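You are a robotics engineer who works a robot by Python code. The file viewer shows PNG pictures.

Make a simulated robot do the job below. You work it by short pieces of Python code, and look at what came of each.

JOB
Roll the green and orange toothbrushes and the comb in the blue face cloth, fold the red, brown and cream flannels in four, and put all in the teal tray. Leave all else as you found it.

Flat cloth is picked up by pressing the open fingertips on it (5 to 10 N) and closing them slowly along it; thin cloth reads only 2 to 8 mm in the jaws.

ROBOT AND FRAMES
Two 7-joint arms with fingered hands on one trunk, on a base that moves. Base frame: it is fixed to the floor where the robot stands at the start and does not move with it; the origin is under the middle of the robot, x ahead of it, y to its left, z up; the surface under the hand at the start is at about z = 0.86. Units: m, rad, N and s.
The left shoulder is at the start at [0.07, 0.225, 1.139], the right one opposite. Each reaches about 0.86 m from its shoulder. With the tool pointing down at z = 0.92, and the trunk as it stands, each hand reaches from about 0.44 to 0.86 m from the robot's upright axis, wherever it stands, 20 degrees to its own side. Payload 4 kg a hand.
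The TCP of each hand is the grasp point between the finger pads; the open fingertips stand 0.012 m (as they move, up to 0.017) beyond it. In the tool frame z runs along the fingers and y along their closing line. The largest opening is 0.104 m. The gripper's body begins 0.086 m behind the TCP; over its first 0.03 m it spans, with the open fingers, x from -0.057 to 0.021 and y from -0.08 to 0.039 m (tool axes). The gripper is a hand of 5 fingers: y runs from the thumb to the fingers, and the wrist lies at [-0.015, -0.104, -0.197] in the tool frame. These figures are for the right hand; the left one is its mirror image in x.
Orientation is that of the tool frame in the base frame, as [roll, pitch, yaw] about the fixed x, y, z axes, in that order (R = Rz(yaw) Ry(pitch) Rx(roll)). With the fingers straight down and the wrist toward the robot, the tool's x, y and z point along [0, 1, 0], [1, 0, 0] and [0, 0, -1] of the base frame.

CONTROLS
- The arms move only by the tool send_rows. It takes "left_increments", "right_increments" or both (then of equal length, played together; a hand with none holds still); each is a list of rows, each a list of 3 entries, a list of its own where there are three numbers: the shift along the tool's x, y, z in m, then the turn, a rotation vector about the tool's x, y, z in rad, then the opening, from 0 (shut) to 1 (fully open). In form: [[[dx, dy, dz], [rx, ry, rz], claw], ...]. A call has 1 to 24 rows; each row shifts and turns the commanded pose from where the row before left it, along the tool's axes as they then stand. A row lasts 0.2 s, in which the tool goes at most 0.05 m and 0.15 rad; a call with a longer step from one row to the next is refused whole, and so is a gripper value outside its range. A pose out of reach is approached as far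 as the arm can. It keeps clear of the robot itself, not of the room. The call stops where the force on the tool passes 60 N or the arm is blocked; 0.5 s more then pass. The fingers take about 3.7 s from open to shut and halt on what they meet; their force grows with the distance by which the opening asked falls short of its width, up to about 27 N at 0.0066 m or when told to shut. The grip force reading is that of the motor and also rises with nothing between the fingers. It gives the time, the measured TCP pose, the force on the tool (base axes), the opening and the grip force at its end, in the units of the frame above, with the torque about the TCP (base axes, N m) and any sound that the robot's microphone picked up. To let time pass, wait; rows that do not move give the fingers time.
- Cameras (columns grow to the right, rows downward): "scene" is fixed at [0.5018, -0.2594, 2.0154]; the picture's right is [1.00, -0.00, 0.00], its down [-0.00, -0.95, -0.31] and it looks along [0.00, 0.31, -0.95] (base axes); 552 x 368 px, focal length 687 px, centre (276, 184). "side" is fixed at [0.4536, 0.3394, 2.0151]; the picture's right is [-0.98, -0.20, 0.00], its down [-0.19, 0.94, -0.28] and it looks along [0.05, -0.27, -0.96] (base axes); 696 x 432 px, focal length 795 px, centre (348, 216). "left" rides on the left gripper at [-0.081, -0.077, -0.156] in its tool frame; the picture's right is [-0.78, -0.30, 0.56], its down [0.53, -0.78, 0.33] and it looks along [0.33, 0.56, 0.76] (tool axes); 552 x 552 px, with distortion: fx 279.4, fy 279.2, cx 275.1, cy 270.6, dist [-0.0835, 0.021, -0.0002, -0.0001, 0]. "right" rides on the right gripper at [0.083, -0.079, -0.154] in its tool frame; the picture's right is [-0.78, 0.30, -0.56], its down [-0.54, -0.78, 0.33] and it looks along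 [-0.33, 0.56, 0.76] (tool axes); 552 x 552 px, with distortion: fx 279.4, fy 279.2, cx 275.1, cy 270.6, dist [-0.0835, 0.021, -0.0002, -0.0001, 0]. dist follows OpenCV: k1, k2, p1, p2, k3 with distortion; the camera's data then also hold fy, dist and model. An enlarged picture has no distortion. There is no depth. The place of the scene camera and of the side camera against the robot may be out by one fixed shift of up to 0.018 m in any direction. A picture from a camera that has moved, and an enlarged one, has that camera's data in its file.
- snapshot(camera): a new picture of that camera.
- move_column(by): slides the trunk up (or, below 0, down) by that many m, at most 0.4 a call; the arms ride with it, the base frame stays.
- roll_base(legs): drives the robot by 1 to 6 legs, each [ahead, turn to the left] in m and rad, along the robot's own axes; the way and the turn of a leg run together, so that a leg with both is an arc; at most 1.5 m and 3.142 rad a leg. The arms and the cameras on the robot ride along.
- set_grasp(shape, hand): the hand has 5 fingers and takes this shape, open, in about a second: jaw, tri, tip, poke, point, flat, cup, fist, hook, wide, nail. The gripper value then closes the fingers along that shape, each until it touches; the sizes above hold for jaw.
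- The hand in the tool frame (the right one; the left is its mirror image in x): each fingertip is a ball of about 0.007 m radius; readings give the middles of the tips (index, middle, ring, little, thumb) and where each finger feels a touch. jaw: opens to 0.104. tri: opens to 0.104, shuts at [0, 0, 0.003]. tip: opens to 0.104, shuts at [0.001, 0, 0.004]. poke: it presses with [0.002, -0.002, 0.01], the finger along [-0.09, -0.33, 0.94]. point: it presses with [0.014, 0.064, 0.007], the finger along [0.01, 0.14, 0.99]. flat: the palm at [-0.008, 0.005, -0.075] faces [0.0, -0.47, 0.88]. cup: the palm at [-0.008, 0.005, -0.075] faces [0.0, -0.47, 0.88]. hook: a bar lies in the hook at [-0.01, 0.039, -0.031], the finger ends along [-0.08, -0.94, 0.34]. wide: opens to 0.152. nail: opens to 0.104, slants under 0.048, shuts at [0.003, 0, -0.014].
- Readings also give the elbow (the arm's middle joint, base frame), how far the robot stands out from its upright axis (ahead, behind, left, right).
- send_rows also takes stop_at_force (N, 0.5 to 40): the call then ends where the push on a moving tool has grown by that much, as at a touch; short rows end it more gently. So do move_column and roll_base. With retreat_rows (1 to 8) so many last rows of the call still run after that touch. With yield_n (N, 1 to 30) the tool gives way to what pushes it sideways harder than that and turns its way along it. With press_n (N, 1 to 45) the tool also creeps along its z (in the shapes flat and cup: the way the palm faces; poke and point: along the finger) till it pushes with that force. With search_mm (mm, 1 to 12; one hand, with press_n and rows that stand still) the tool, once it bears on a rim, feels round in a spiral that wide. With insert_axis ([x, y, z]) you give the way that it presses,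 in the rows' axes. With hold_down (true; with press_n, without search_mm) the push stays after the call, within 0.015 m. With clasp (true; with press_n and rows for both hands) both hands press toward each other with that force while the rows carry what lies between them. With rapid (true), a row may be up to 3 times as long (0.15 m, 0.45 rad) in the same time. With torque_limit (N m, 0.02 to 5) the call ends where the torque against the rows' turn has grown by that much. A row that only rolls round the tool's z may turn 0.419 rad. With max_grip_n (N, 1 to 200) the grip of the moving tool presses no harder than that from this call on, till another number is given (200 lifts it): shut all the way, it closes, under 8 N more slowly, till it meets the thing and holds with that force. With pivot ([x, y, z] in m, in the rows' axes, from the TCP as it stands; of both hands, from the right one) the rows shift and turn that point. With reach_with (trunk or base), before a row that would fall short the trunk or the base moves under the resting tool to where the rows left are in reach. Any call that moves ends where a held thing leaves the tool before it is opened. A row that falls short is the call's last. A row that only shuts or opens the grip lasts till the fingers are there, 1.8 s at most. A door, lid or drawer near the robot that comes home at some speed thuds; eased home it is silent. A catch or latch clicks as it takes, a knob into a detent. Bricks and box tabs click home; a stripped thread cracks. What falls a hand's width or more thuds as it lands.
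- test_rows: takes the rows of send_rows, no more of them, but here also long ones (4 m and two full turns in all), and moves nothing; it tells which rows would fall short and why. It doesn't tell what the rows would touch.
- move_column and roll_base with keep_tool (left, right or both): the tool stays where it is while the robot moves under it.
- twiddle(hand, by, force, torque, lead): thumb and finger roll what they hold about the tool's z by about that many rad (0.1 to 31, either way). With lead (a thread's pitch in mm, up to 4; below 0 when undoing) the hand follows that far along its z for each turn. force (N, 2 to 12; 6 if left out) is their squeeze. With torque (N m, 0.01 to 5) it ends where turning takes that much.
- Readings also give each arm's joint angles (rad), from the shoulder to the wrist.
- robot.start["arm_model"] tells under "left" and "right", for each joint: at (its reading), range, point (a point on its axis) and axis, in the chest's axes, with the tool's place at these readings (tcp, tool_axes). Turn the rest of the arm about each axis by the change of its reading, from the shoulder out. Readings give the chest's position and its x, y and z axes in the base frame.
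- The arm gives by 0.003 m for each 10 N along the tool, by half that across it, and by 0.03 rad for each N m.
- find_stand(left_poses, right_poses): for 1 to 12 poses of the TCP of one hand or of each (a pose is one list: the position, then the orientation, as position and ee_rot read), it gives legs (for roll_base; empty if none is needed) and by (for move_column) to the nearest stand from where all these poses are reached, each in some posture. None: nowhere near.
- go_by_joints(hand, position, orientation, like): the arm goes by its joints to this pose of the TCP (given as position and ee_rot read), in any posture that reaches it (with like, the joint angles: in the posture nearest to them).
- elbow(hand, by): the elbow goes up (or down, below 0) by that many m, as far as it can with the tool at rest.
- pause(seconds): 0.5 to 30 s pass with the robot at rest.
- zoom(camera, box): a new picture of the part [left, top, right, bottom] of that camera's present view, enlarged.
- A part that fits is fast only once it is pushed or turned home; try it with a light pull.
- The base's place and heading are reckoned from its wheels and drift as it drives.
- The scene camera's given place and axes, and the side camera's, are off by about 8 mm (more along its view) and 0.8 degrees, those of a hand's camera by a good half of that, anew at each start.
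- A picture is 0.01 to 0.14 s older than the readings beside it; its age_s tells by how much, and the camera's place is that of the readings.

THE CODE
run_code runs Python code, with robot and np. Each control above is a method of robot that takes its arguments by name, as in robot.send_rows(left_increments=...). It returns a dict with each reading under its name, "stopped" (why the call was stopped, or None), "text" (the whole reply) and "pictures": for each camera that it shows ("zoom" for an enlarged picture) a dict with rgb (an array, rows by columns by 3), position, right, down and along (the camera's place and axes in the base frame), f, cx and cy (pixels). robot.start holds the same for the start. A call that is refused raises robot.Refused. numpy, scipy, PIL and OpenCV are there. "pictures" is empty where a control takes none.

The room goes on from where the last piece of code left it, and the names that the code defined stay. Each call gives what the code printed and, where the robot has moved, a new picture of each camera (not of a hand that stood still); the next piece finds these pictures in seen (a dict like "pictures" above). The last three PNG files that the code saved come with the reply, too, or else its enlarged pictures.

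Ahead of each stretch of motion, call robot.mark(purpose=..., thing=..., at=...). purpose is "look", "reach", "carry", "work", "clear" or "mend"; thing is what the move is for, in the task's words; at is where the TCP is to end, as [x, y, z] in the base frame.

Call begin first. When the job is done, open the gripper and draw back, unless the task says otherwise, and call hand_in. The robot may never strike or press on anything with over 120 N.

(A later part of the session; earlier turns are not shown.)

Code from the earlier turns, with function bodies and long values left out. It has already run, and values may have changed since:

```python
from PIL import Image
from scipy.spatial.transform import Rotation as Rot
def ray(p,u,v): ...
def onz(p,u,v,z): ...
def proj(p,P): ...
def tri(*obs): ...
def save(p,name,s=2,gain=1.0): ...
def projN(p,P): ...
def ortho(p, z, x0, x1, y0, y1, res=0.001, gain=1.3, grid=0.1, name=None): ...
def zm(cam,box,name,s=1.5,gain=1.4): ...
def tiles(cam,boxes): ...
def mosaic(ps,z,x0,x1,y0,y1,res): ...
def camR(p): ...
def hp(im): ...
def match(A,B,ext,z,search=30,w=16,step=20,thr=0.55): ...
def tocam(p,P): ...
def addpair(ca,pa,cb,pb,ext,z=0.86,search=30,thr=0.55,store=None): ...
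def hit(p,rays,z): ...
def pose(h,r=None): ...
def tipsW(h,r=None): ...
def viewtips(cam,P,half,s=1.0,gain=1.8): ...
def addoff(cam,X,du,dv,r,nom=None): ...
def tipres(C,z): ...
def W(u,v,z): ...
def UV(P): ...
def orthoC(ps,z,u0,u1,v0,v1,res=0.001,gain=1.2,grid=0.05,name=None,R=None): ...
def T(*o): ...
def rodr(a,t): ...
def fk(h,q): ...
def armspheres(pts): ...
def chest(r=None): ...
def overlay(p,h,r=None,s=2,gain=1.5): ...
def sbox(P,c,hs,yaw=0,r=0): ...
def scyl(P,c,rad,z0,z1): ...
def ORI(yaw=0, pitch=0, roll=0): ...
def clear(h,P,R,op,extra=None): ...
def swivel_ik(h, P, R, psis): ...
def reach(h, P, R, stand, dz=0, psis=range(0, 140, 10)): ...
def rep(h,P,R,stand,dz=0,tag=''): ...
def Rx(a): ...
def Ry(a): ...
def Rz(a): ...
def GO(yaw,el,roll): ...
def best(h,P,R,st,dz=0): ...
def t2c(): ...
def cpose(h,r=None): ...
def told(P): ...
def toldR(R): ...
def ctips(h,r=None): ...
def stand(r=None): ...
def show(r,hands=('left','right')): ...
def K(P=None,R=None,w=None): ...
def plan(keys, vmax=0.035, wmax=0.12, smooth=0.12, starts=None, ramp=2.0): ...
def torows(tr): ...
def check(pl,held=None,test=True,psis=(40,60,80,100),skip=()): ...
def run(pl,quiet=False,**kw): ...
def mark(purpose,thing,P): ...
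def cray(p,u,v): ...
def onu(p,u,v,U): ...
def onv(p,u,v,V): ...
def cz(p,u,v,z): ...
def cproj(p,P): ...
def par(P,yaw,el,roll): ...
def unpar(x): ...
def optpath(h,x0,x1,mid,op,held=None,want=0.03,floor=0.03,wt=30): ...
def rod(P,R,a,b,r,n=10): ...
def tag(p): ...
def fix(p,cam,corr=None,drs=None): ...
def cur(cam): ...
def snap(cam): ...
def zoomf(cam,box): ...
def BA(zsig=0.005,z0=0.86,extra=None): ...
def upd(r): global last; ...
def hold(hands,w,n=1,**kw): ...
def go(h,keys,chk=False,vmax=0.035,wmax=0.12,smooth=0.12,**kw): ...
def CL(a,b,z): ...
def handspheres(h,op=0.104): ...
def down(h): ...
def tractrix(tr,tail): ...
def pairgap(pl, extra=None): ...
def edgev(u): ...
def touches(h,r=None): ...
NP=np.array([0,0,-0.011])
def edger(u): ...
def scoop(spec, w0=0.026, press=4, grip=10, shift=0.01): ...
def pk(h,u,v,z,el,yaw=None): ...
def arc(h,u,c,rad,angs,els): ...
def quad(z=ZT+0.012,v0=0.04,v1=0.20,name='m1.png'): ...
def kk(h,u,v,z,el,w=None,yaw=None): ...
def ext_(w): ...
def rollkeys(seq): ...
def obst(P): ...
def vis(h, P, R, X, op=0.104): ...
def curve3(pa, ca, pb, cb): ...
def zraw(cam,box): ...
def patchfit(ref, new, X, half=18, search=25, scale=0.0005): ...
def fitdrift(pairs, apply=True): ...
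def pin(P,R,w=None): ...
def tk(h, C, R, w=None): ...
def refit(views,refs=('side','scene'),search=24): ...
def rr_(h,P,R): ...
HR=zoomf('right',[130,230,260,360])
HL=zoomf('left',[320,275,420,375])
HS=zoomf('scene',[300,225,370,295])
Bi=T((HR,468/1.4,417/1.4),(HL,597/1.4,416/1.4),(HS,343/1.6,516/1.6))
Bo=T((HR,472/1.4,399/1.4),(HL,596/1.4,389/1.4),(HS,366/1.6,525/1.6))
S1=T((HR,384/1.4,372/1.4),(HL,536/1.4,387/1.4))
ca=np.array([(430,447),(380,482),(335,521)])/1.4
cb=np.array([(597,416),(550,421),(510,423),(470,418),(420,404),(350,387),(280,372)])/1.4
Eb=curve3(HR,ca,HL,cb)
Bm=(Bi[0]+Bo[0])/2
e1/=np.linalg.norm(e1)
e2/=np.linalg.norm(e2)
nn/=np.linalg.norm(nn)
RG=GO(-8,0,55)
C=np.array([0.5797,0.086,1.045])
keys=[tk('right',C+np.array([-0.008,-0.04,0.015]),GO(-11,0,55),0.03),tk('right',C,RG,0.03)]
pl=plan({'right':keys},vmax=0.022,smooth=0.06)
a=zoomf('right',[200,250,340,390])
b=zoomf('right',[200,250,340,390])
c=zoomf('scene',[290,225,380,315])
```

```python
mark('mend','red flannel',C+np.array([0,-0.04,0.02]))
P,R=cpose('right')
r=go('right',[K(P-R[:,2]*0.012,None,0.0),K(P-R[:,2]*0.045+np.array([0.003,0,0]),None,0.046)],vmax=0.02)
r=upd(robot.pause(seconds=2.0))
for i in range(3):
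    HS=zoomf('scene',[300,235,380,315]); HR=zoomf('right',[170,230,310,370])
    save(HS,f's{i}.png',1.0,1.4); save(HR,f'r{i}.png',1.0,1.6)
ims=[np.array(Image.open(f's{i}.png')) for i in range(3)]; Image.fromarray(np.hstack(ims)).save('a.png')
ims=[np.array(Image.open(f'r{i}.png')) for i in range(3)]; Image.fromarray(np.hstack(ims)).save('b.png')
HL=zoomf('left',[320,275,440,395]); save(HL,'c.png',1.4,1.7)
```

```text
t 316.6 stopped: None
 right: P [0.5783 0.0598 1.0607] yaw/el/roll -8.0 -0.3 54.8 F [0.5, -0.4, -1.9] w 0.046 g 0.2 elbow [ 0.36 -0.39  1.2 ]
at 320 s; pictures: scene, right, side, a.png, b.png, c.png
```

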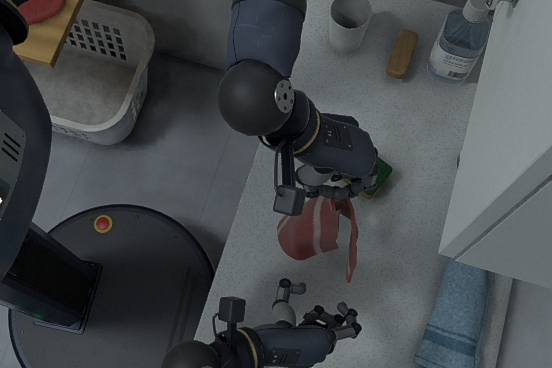

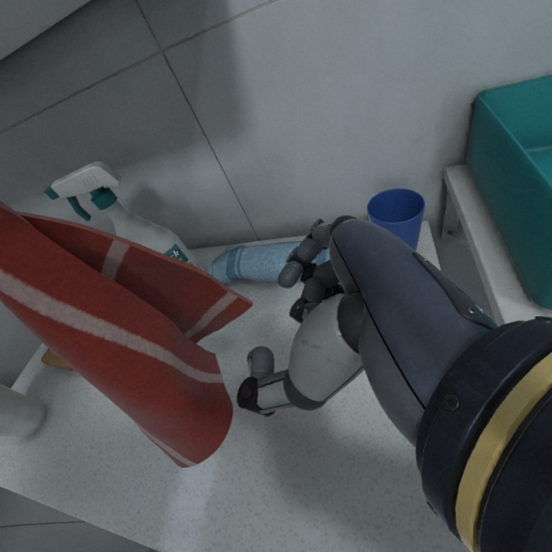

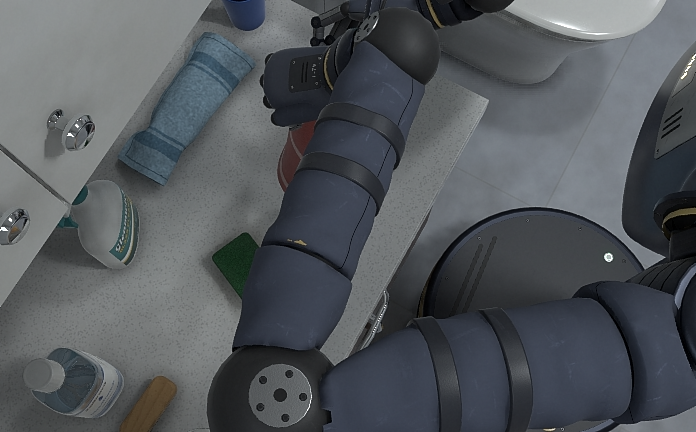

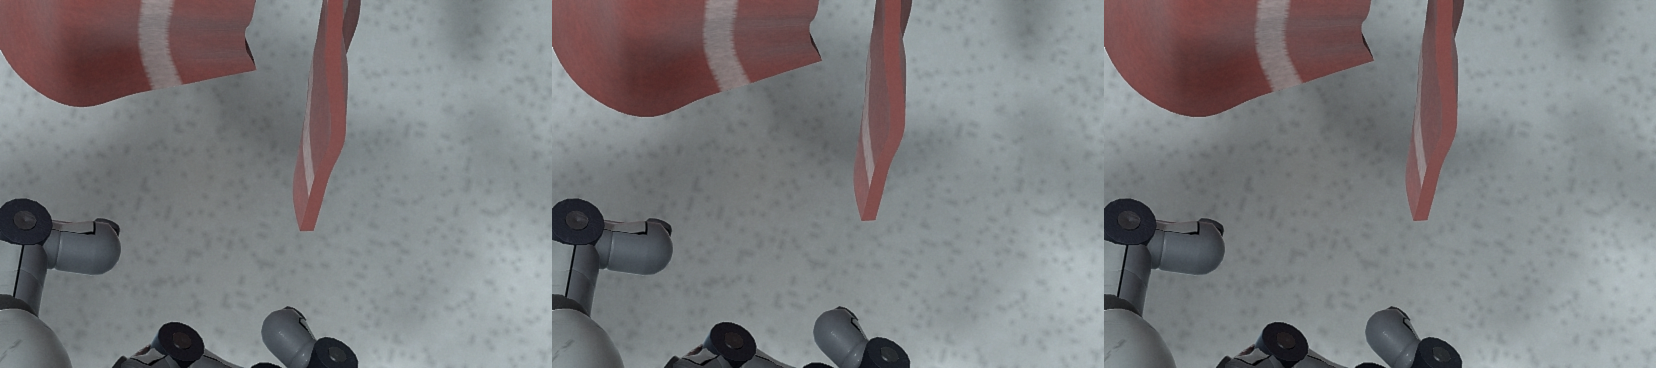

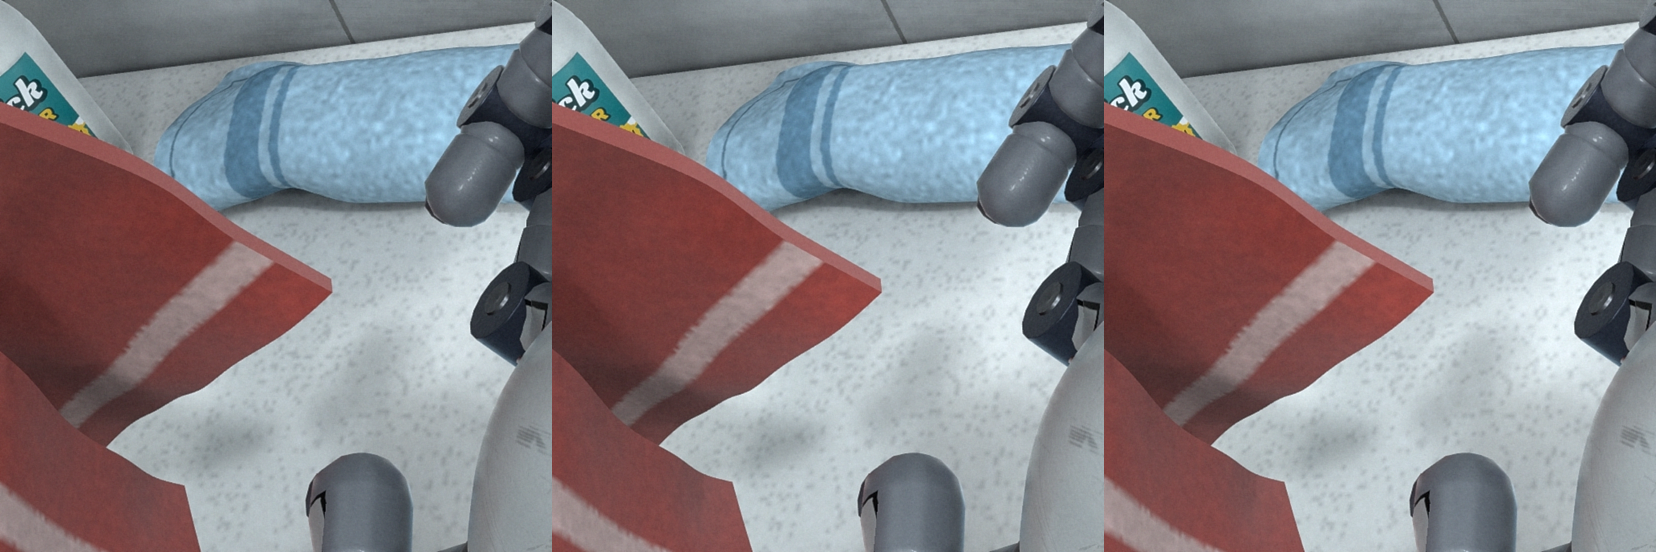

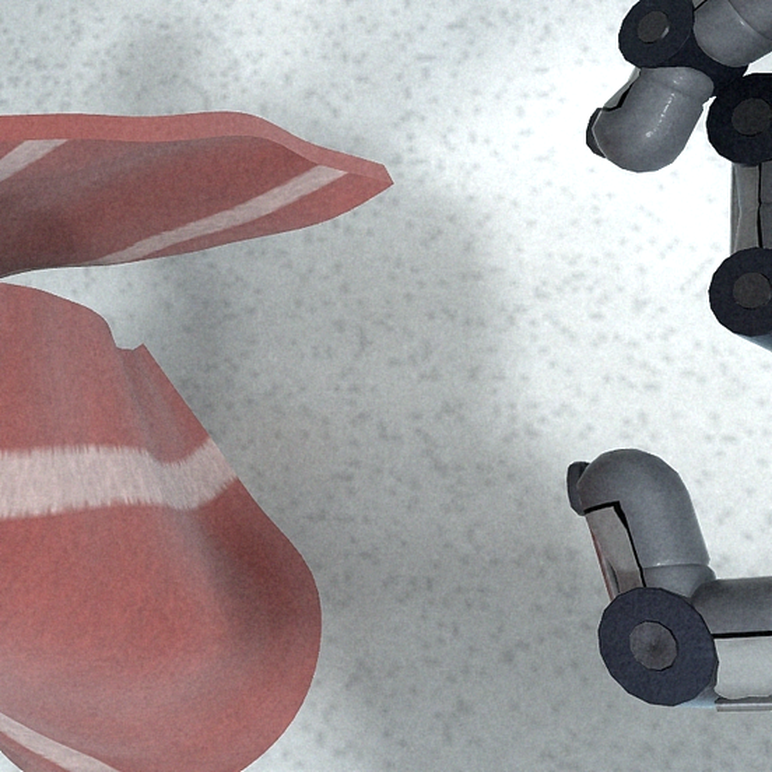

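```python
import inspect
print(NP)
HR=zoomf('right',[0,0,552,552]); save(HR,'a.png',1.5,1.3)
HL=zoomf('left',[0,0,552,552]); save(HL,'b.png',1.5,1.3)
HS=zoomf('scene',[180,100,420,300]); save(HS,'c.png',1.5,1.2)
print(HR['rgb'].shape,HS['rgb'].shape)
print(cpose('left')[0],cpose('right')[0])
```

```text
[ 0.     0.    -0.011]
(552, 552, 3) (368, 552, 3)
[0.5547 0.1524 1.1992] [0.5783 0.0602 1.0606]
at 320 s; pictures: a.png, b.png, c.png
```

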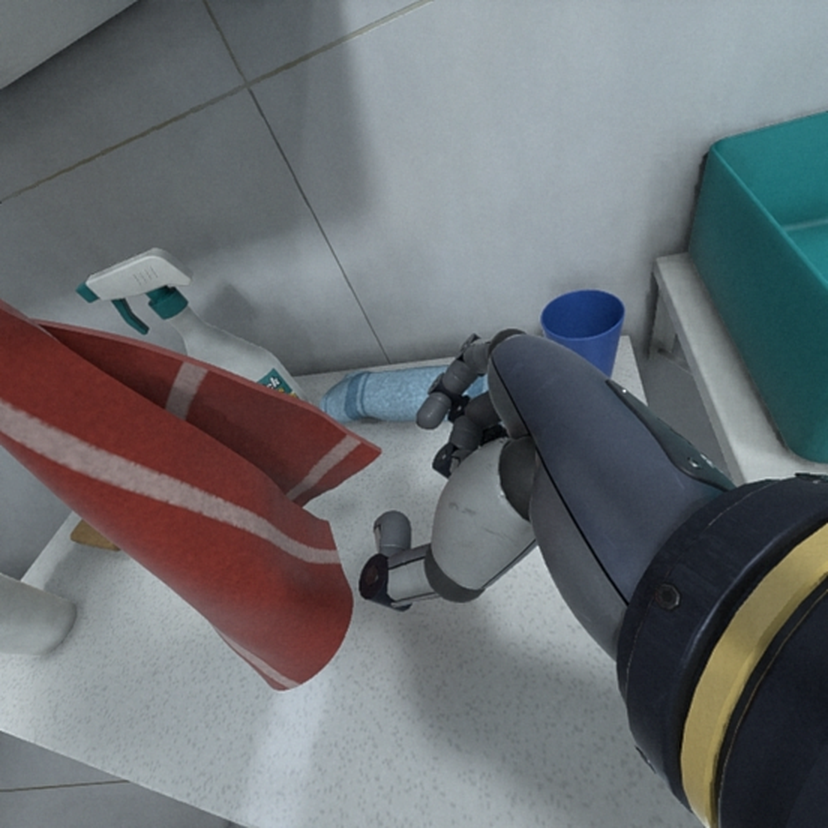

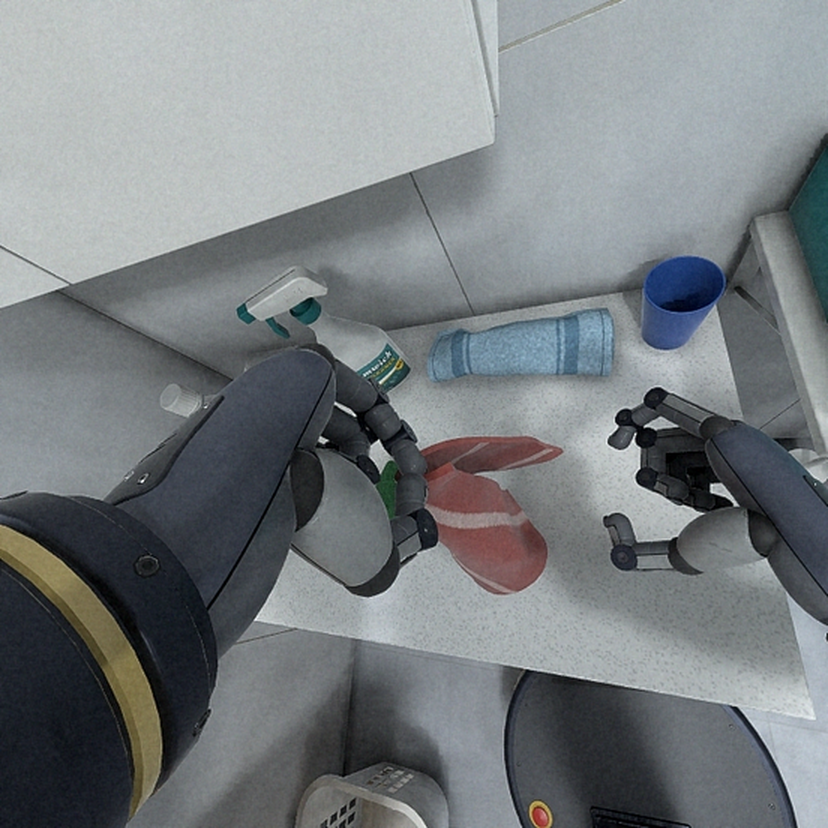

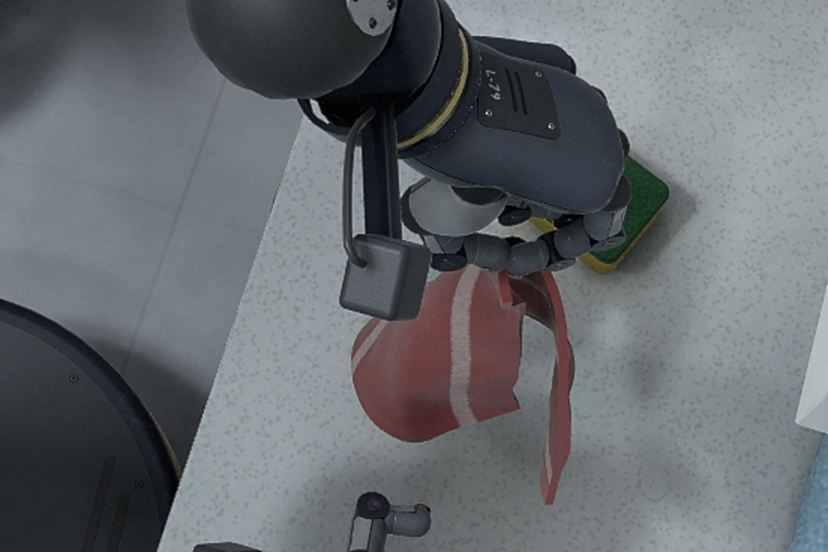

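```python
ZR_=zoomf('right',[170,230,330,390]); save(ZR_,'a.png',1.4,1.4)
ZL_=zoomf('left',[280,240,440,400]); save(ZL_,'b.png',1.4,1.3)
ZS_=zoomf('scene',[280,190,400,270]); save(ZS_,'c.png',1.5,1.2)
print(T((HR,382/1.5,452/1.5),(HL,563/1.5,452/1.5)))
print(T((HR,382/1.5,452/1.5),(HL,563/1.5,452/1.5),(HS,549/1.5,504/1.5)))
print(ctips('right'))
```

```text
(array([0.6075, 0.0869, 1.0368]), [0.0015, 0.0015])
(array([0.6086, 0.0877, 1.0351]), [0.0014, 0.002, 0.001])
[[ 0.6056  0.0451  1.0687]
 [ 0.5683  0.0173  1.08  ]
 [ 0.5629  0.0016  1.0717]
 [ 0.5613 -0.0094  1.0674]
 [ 0.5465  0.0532  1.071 ]]
at 320 s; pictures: a.png, b.png, c.png
```

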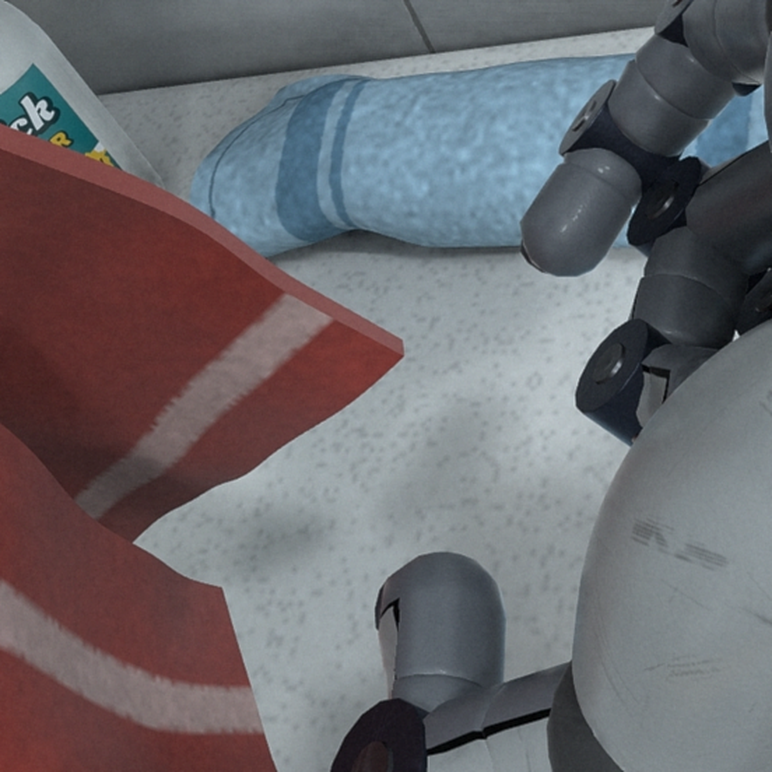

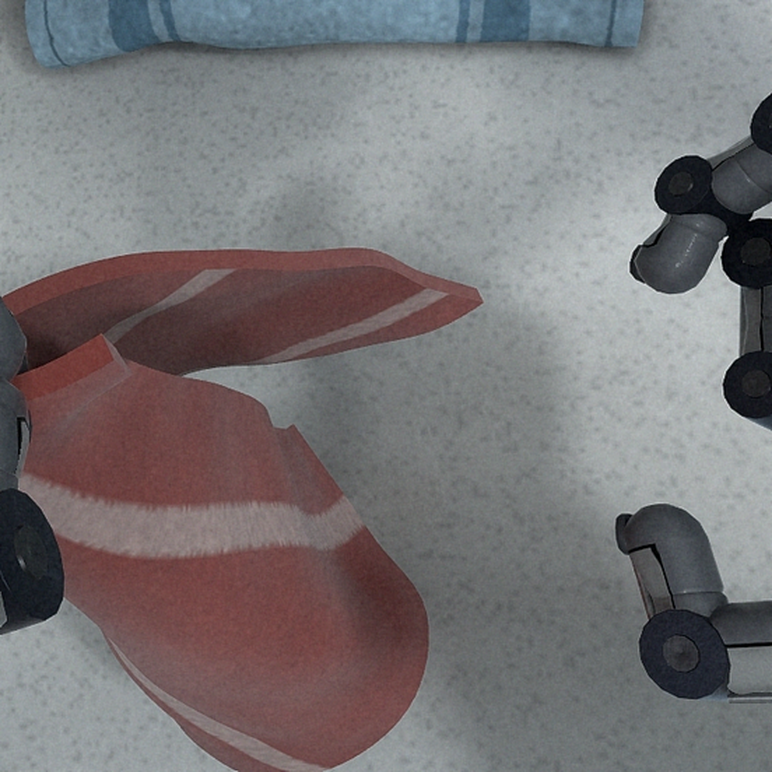

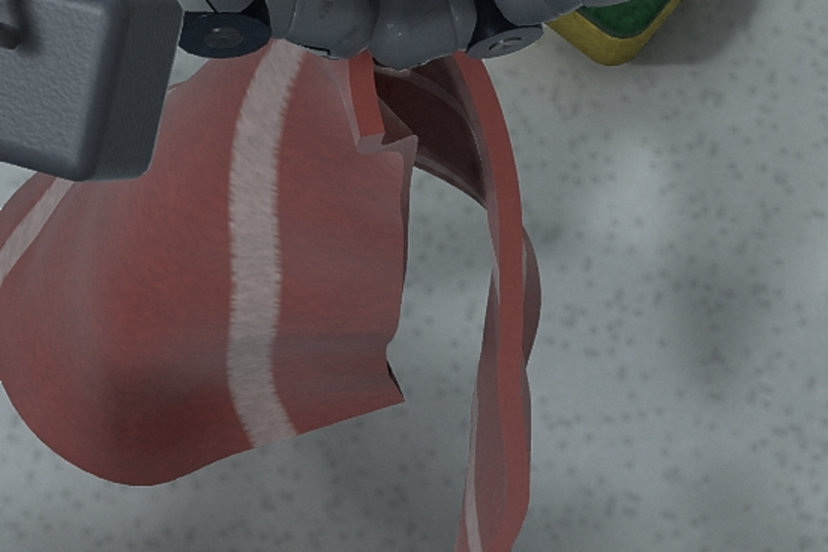

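```python
s=1.4
Bi,e1=T((ZR_,403/s,356/s),(ZL_,483/s,302/s)); Bo,e2=T((ZR_,403/s,341/s),(ZL_,476/s,289/s))
S1,e3=T((ZR_,308/s,306/s),(ZL_,436/s,291/s))
print(Bi,e1,Bo,e2,S1,e3)
```

```text
[0.607  0.0868 1.0369] [0.0011, 0.0011] [0.6109 0.0882 1.0359] [0.0013, 0.0013] [0.6057 0.0969 1.0554] [0.0012, 0.0012]
at 320 s; pictures: none, as the robot has not moved
```

```python
c1=curve3(ZR_,[(x/s,y/s) for x,y in [(380,341),(330,315),(280,285),(230,250),(180,215),(100,180),(20,155)]],ZL_,[(x/s,y/s) for x,y in [(483,302),(440,290),(400,273),(370,264),(330,267),(230,268),(150,272),(60,295),(10,318)]])
c2=curve3(ZR_,[(x/s,y/s) for x,y in [(380,375),(330,412),(280,448),(245,475),(190,495)]],ZL_,[(x/s,y/s) for x,y in [(483,302),(455,320),(425,336),(350,350),(265,363),(190,374)]])
print(c1);print(c2)
```

```text
[[0.6046 0.0867 1.0459 0.0017]
 [0.6005 0.0876 1.0613 0.    ]
 [0.5993 0.0914 1.0717 0.    ]
 [0.5968 0.0928 1.0844 0.    ]
 [0.5946 0.0942 1.096  0.    ]
 [0.6003 0.1086 1.0989 0.    ]
 [0.5973 0.1147 1.109  0.    ]]
[[0.6045 0.0901 1.0365 0.    ]
 [0.5994 0.1006 1.0327 0.    ]
 [0.5985 0.1165 1.0213 0.    ]
 [0.5988 0.1303 1.01   0.    ]
 [0.5979 0.1469 1.0032 0.0001]]
at 320 s; pictures: none, as the robot has not moved
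```

```python
print('D',T((ZR_,222/s,588/s),(ZL_,293/s,425/s)))
Rr=GO(0,0,55)
Cp=np.array([0.6075,0.102,1.0405])
z=Rr[:,2]
pre=Cp-0.035*z
print(z,pre, tk('right',pre,Rr)[0], cpose('right')[0])
pl=plan({'right':[tk('right',pre,Rr,0.046)]},vmax=0.02)
check(pl); pairgap(pl)
```

```text
D (array([0.5831, 0.1436, 0.9876]), [0.0014, 0.0014])
[ 0.      0.8192 -0.5736] [0.6075 0.0733 1.0606] [0.6075 0.0839 1.0507] [0.5783 0.0602 1.0606]
right 4 rows; hand {} low 0.1735 arm {} joint margin 0.49
  test: every row is in reach
right fingertips at the last pose, as now bent (base frame): [[0.631, -0.125, 1.06], [0.589, -0.146, 1.071], [0.581, -0.16, 1.062], [0.576, -0.171, 1.057], [0.573, -0.107, 1.06]]
hand gap 0.112 at row 4
at 320 s; pictures: scene, side
```

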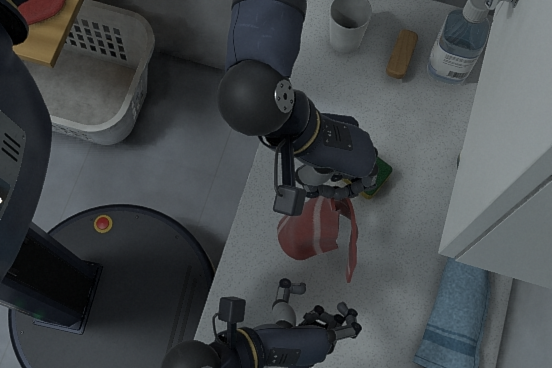

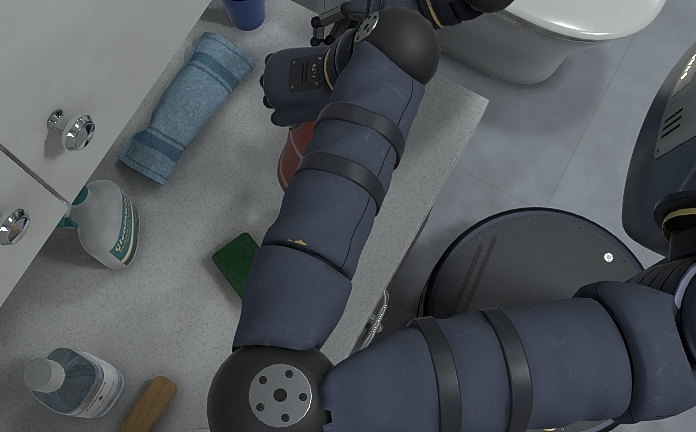

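```python
mark('reach','red flannel',tk('right',Cp,Rr)[0])
pl=plan({'right':[tk('right',Cp-0.04*z,Rr,0.046),tk('right',Cp,Rr,0.046)]},vmax=0.025,smooth=0.08)
r=run(pl)
ZR_=zoomf('right',[170,230,330,390]); save(ZR_,'a.png',1.4,1.4)
ZL_=zoomf('left',[280,240,440,400]); save(ZL_,'b.png',1.4,1.3)
ZS_=zoomf('scene',[280,220,400,300]); save(ZS_,'c.png',1.5,1.2)
print(ctips('right'))
```

```text
t 321.6 stopped: None
 right: P [0.608  0.1127 1.031 ] yaw/el/roll -0.3 0.0 55.1 F [0.1, -0.8, -1.5] w 0.0456 g 0.1 elbow [ 0.39 -0.34  1.19]
[[0.637  0.1013 1.0392]
 [0.6036 0.0687 1.0501]
 [0.6004 0.0525 1.0417]
 [0.6003 0.0414 1.0374]
 [0.5773 0.1015 1.0412]]
at 323 s; pictures: scene, right, side, a.png, b.png, c.png
```

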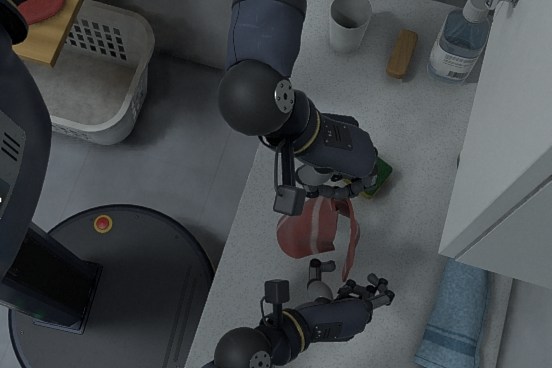

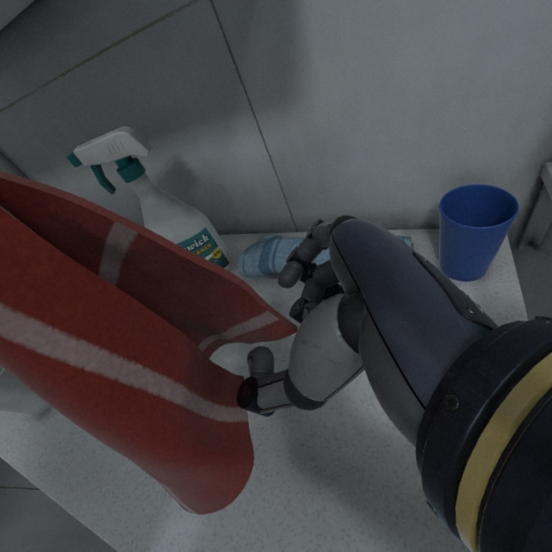

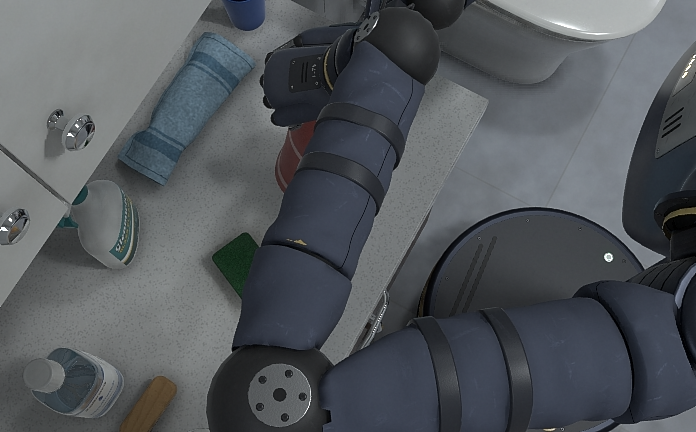

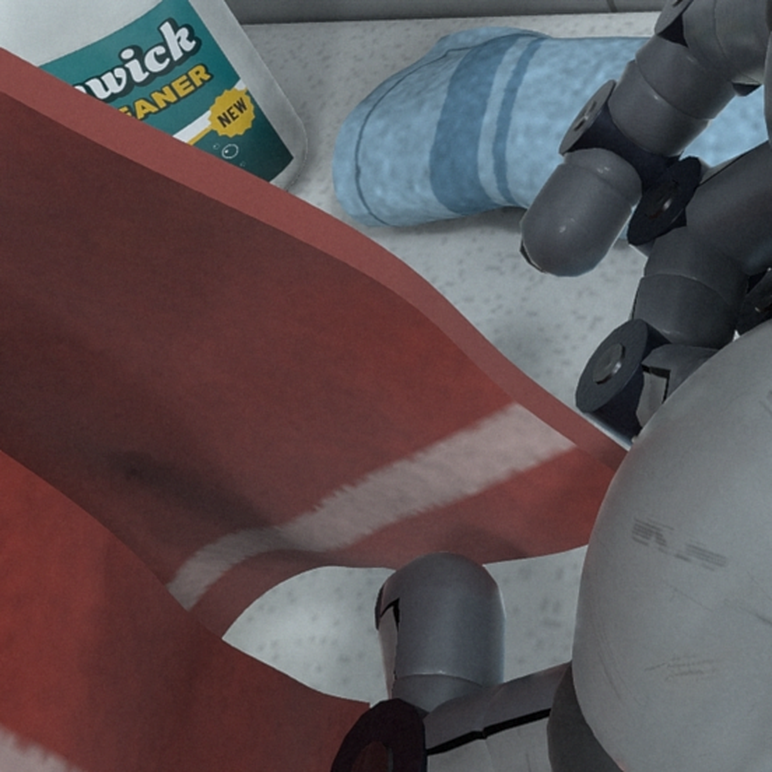

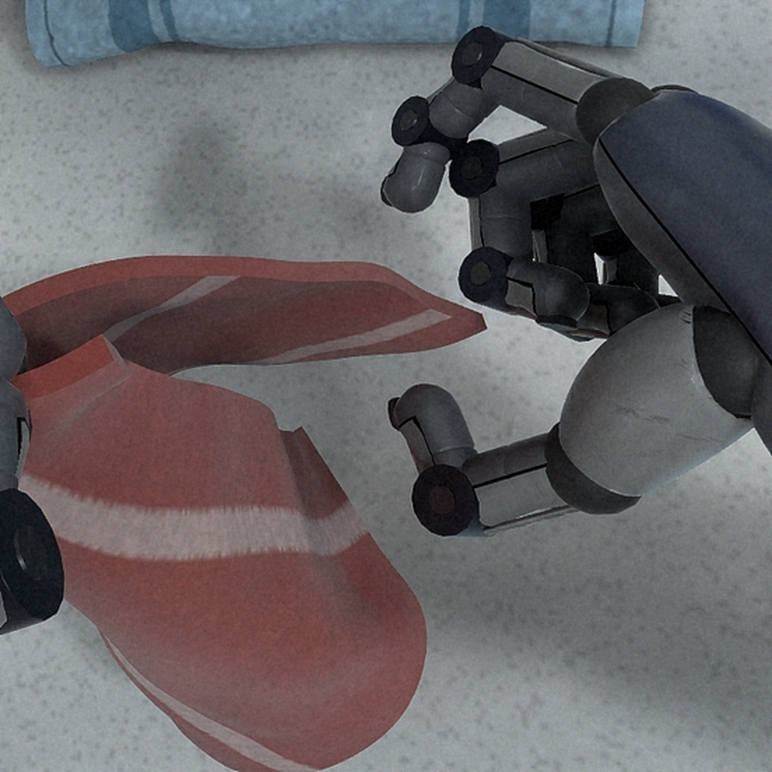

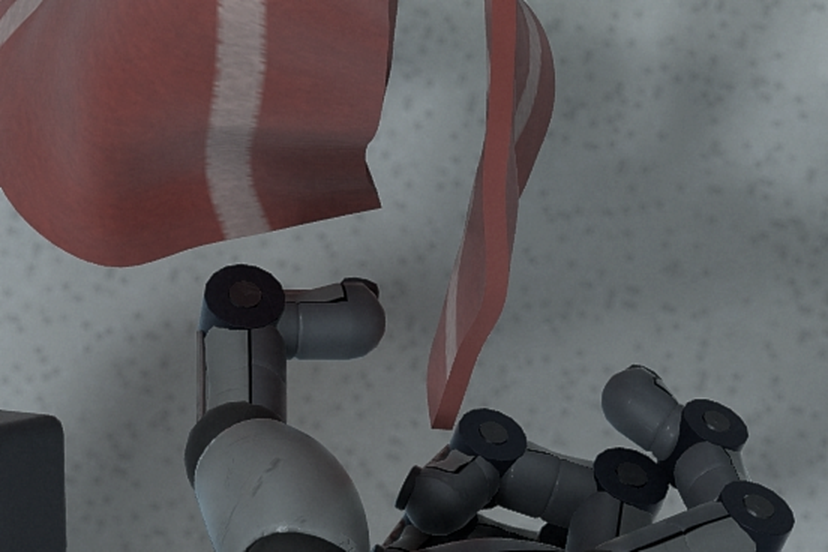

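```python
r=hold('right',0.0,1,max_grip_n=12); touches('right')
ZR_=zoomf('right',[170,230,330,390]); save(ZR_,'a.png',1.4,1.4)
ZL_=zoomf('left',[280,240,440,400]); save(ZL_,'b.png',1.4,1.3)
ZS_=zoomf('scene',[280,220,400,300]); save(ZS_,'c.png',1.5,1.2)
print(ctips('right'))
```

```text
t 326.0 stopped: None
 right: P [0.608  0.1125 1.0308] yaw/el/roll 0.1 -0.0 55.1 F [-0.2, -1.1, -1.3] w 0.0 g 12.9 elbow [ 0.39 -0.34  1.19]
[[0.6123 0.1045 1.0422]
 [0.6037 0.0648 1.0532]
 [0.6018 0.0485 1.0444]
 [0.6    0.0384 1.0386]
 [0.5969 0.1015 1.0415]]
at 329 s; pictures: scene, right, side, a.png, b.png, c.png
```

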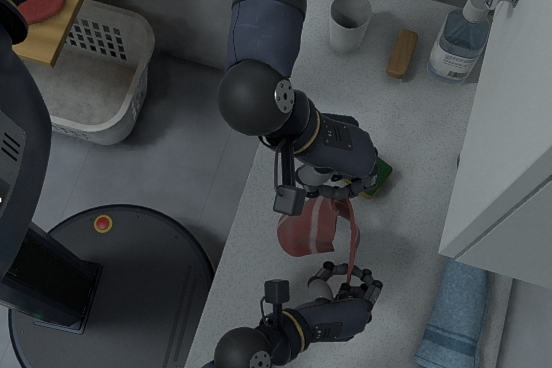

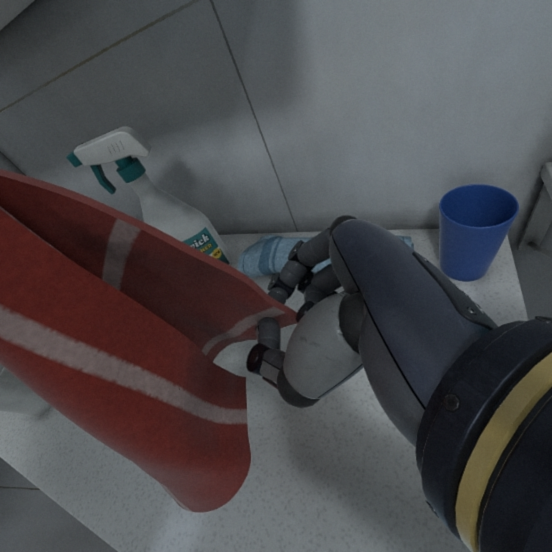

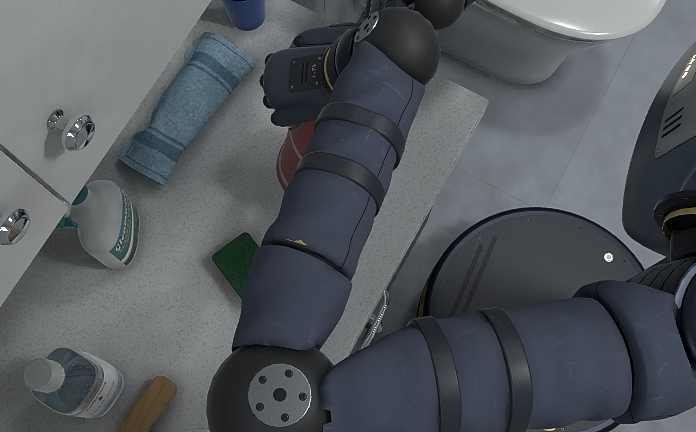

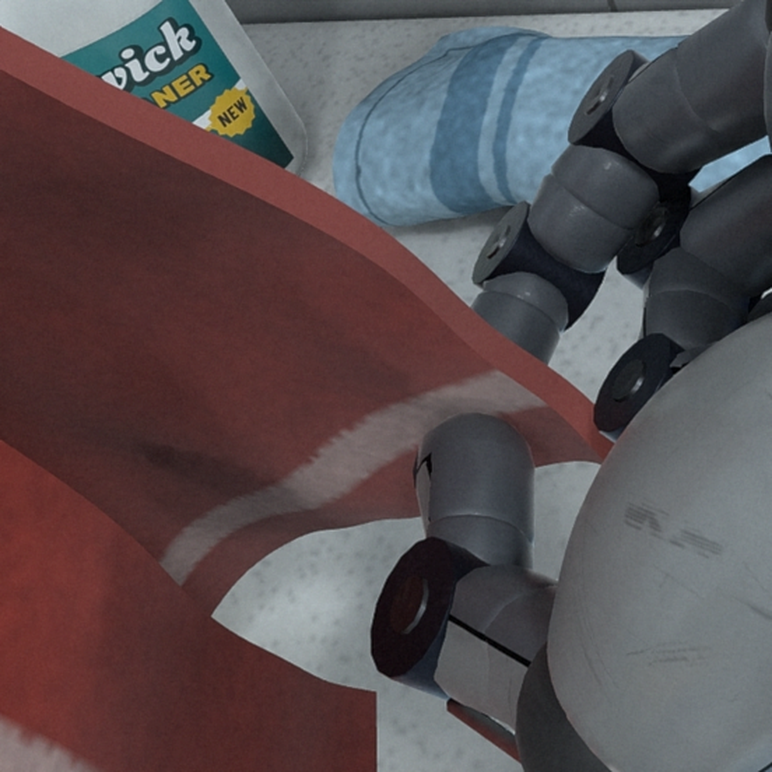

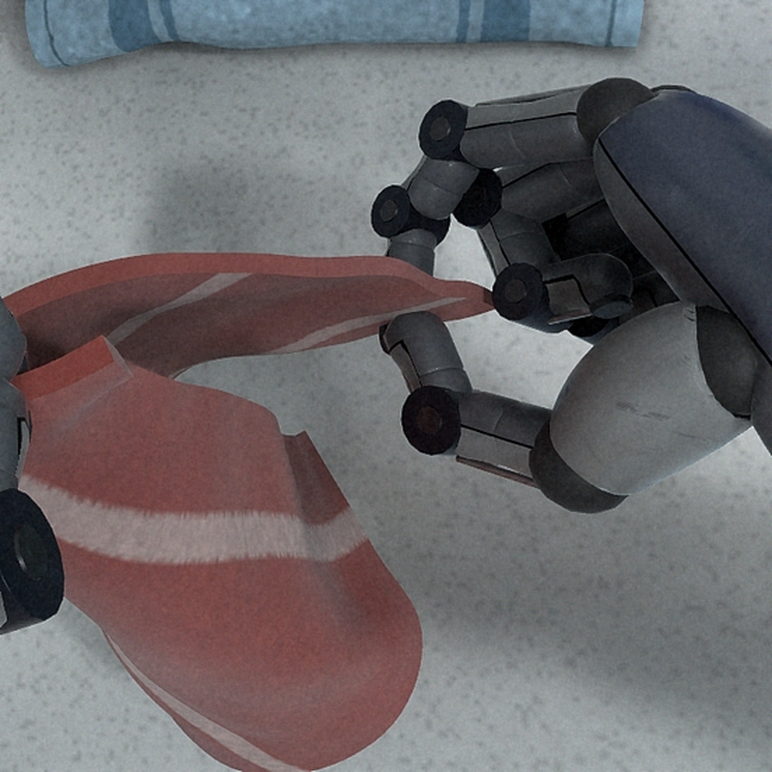

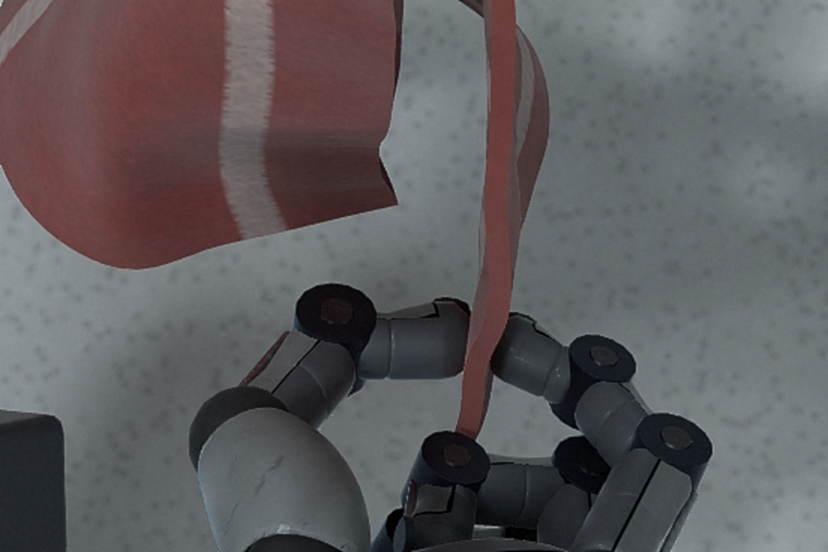

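```python
def pinchpos(h):
    P,R=cpose(h); return P+R@NP
L0=pinchpos('left'); R0_=pinchpos('right'); print(L0,R0_,np.linalg.norm(L0-R0_))
def spread_plan(L1,R1,RL1,RR1,n=6,vmax=0.03,wmax=0.11):
    L0=pinchpos('left'); Rp0=pinchpos('right'); RL0=cpose('left')[1]; RR0=cpose('right')[1]
    from scipy.spatial.transform import Slerp
    sl=Slerp([0,1],Rot.from_matrix([RL0,RL1])); sr=Slerp([0,1],Rot.from_matrix([RR0,RR1]))
    d0=Rp0-L0; d1=np.array(R1)-np.array(L1); kl=[];kr=[]
    for t in np.linspace(0,1,n+1)[1:]:
        L=L0+(np.array(L1)-L0)*t; d=d0/np.linalg.norm(d0)*(1-t)+d1/np.linalg.norm(d1)*t; d*=((1-t)*np.linalg.norm(d0)+t*np.linalg.norm(d1))/np.linalg.norm(d)
        kl.append(pin(L,sl(t).as_matrix())); kr.append(pin(L+d,sr(t).as_matrix()))
    return plan({'left':kl,'right':kr},vmax,wmax,0.1)
pl=spread_plan((0.535,0.135,1.115),(0.535,-0.050,1.115),GO(-90,0,0),GO(0,0,25))
check(pl); pairgap(pl)
st,dz=stand()
for P in [(0.535,0.135,1.09),(0.46,0.135,1.02),(0.40,0.135,0.97),(0.46,0.135,0.96),(0.525,0.135,0.875)]:
    print(P,rr_('left',P,GO(-90,5,0)),rr_('right',(P[0],-0.05,P[2]),GO(0,-8,20)))
```

```text
[0.5549 0.1547 1.21  ] [0.6081 0.1035 1.0371] 0.1879862127070177
left 21 rows; hand {} low 0.2505 arm {} joint margin 0.29
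right 21 rows; hand {} low 0.1534 arm {} joint margin 0.16
  test: every row is in reach
left fingertips at the last pose, as now bent (base frame): [[0.547, -0.035, 1.117], [0.56, -0.035, 1.163], [0.577, -0.038, 1.17], [0.589, -0.04, 1.174], [0.553, -0.026, 1.119]]
right fingertips at the last pose, as now bent (base frame): [[0.5, -0.208, 1.119], [0.484, -0.236, 1.155], [0.477, -0.252, 1.155], [0.471, -0.264, 1.154], [0.484, -0.205, 1.12]]
hand gap 0.087 at row 0
(0.535, 0.135, 1.09) [(20, 0.2), (40, 0.46), (60, 0.7), (80, 0.7), (100, 0.7), (120, 0.29)] [(20, 0.24), (40, 0.24), (60, 0.24), (80, 0.24), (100, 0.24), (120, 0.18)]
(0.46, 0.135, 1.02) [(20, 0.29), (40, 0.53), (60, 0.53), (80, 0.53), (100, 0.53), (120, 0.22)] [(20, 0.16), (40, 0.16), (60, 0.16), (80, 0.16), (100, 0.16), (120, 0.1)]
(0.4, 0.135, 0.97) [(20, 0.4), (40, 0.46), (60, 0.46), (80, 0.46), (100, 0.46), (120, 0.18)] [(20, 0.16), (40, 0.16), (60, 0.16), (80, 0.16), (100, 0.16)]
(0.46, 0.135, 0.96) [(20, 0.41), (40, 0.67), (60, 0.67), (80, 0.67), (100, 0.67), (120, 0.25)] [(20, 0.31), (40, 0.31), (60, 0.31), (80, 0.31), (100, 0.31), (120, 0.1)]
(0.525, 0.135, 0.875) [(20, 0.6), (40, 0.78), (60, 0.93), (80, 1.0), (100, 0.73), (120, 0.15)] [(20, 0.68), (40, 0.72), (60, 0.72), (80, 0.72), (100, 0.6), (120, 0.2)]
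at 333 s; pictures: scene, side
```

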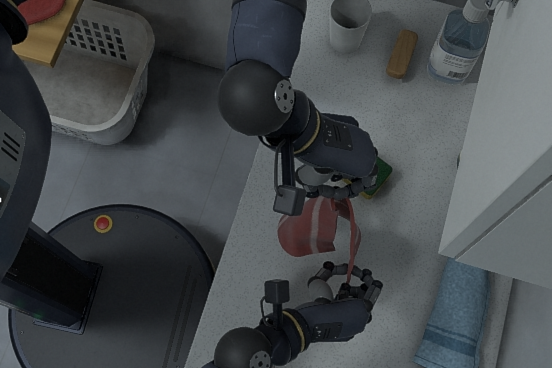

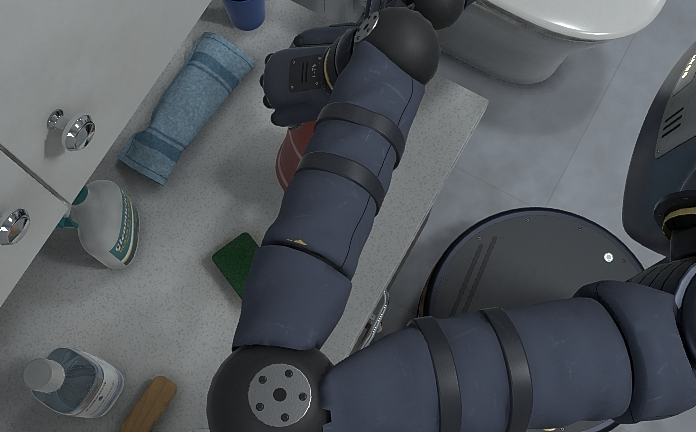

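```python
mark('carry','red flannel',pl['left'][-1][0])
r=run(pl)
print(pinchpos('left'),pinchpos('right'))
HR=zoomf('right',[0,0,552,552]); save(HR,'a.png',1.5,1.4)
HL=zoomf('left',[0,0,552,552]); save(HL,'b.png',1.5,1.3)
```

```text
t 338.2 stopped: None
 left: P [0.5344 0.1344 1.1041] yaw/el/roll -90.2 0.3 -0.2 F [-1.8, -1.4, 1.2] w 0.0 g 12.1 elbow [0.38 0.48 1.39]
 right: P [ 0.5346 -0.0446  1.105 ] yaw/el/roll 0.1 0.3 25.1 F [1.3, -0.8, -0.7] w 0.0 g 11.8 elbow [ 0.38 -0.45  1.31]
[0.5345 0.1345 1.1151] [ 0.5346 -0.0493  1.115 ]
at 340 s; pictures: scene, right, left, side, a.png, b.png
```

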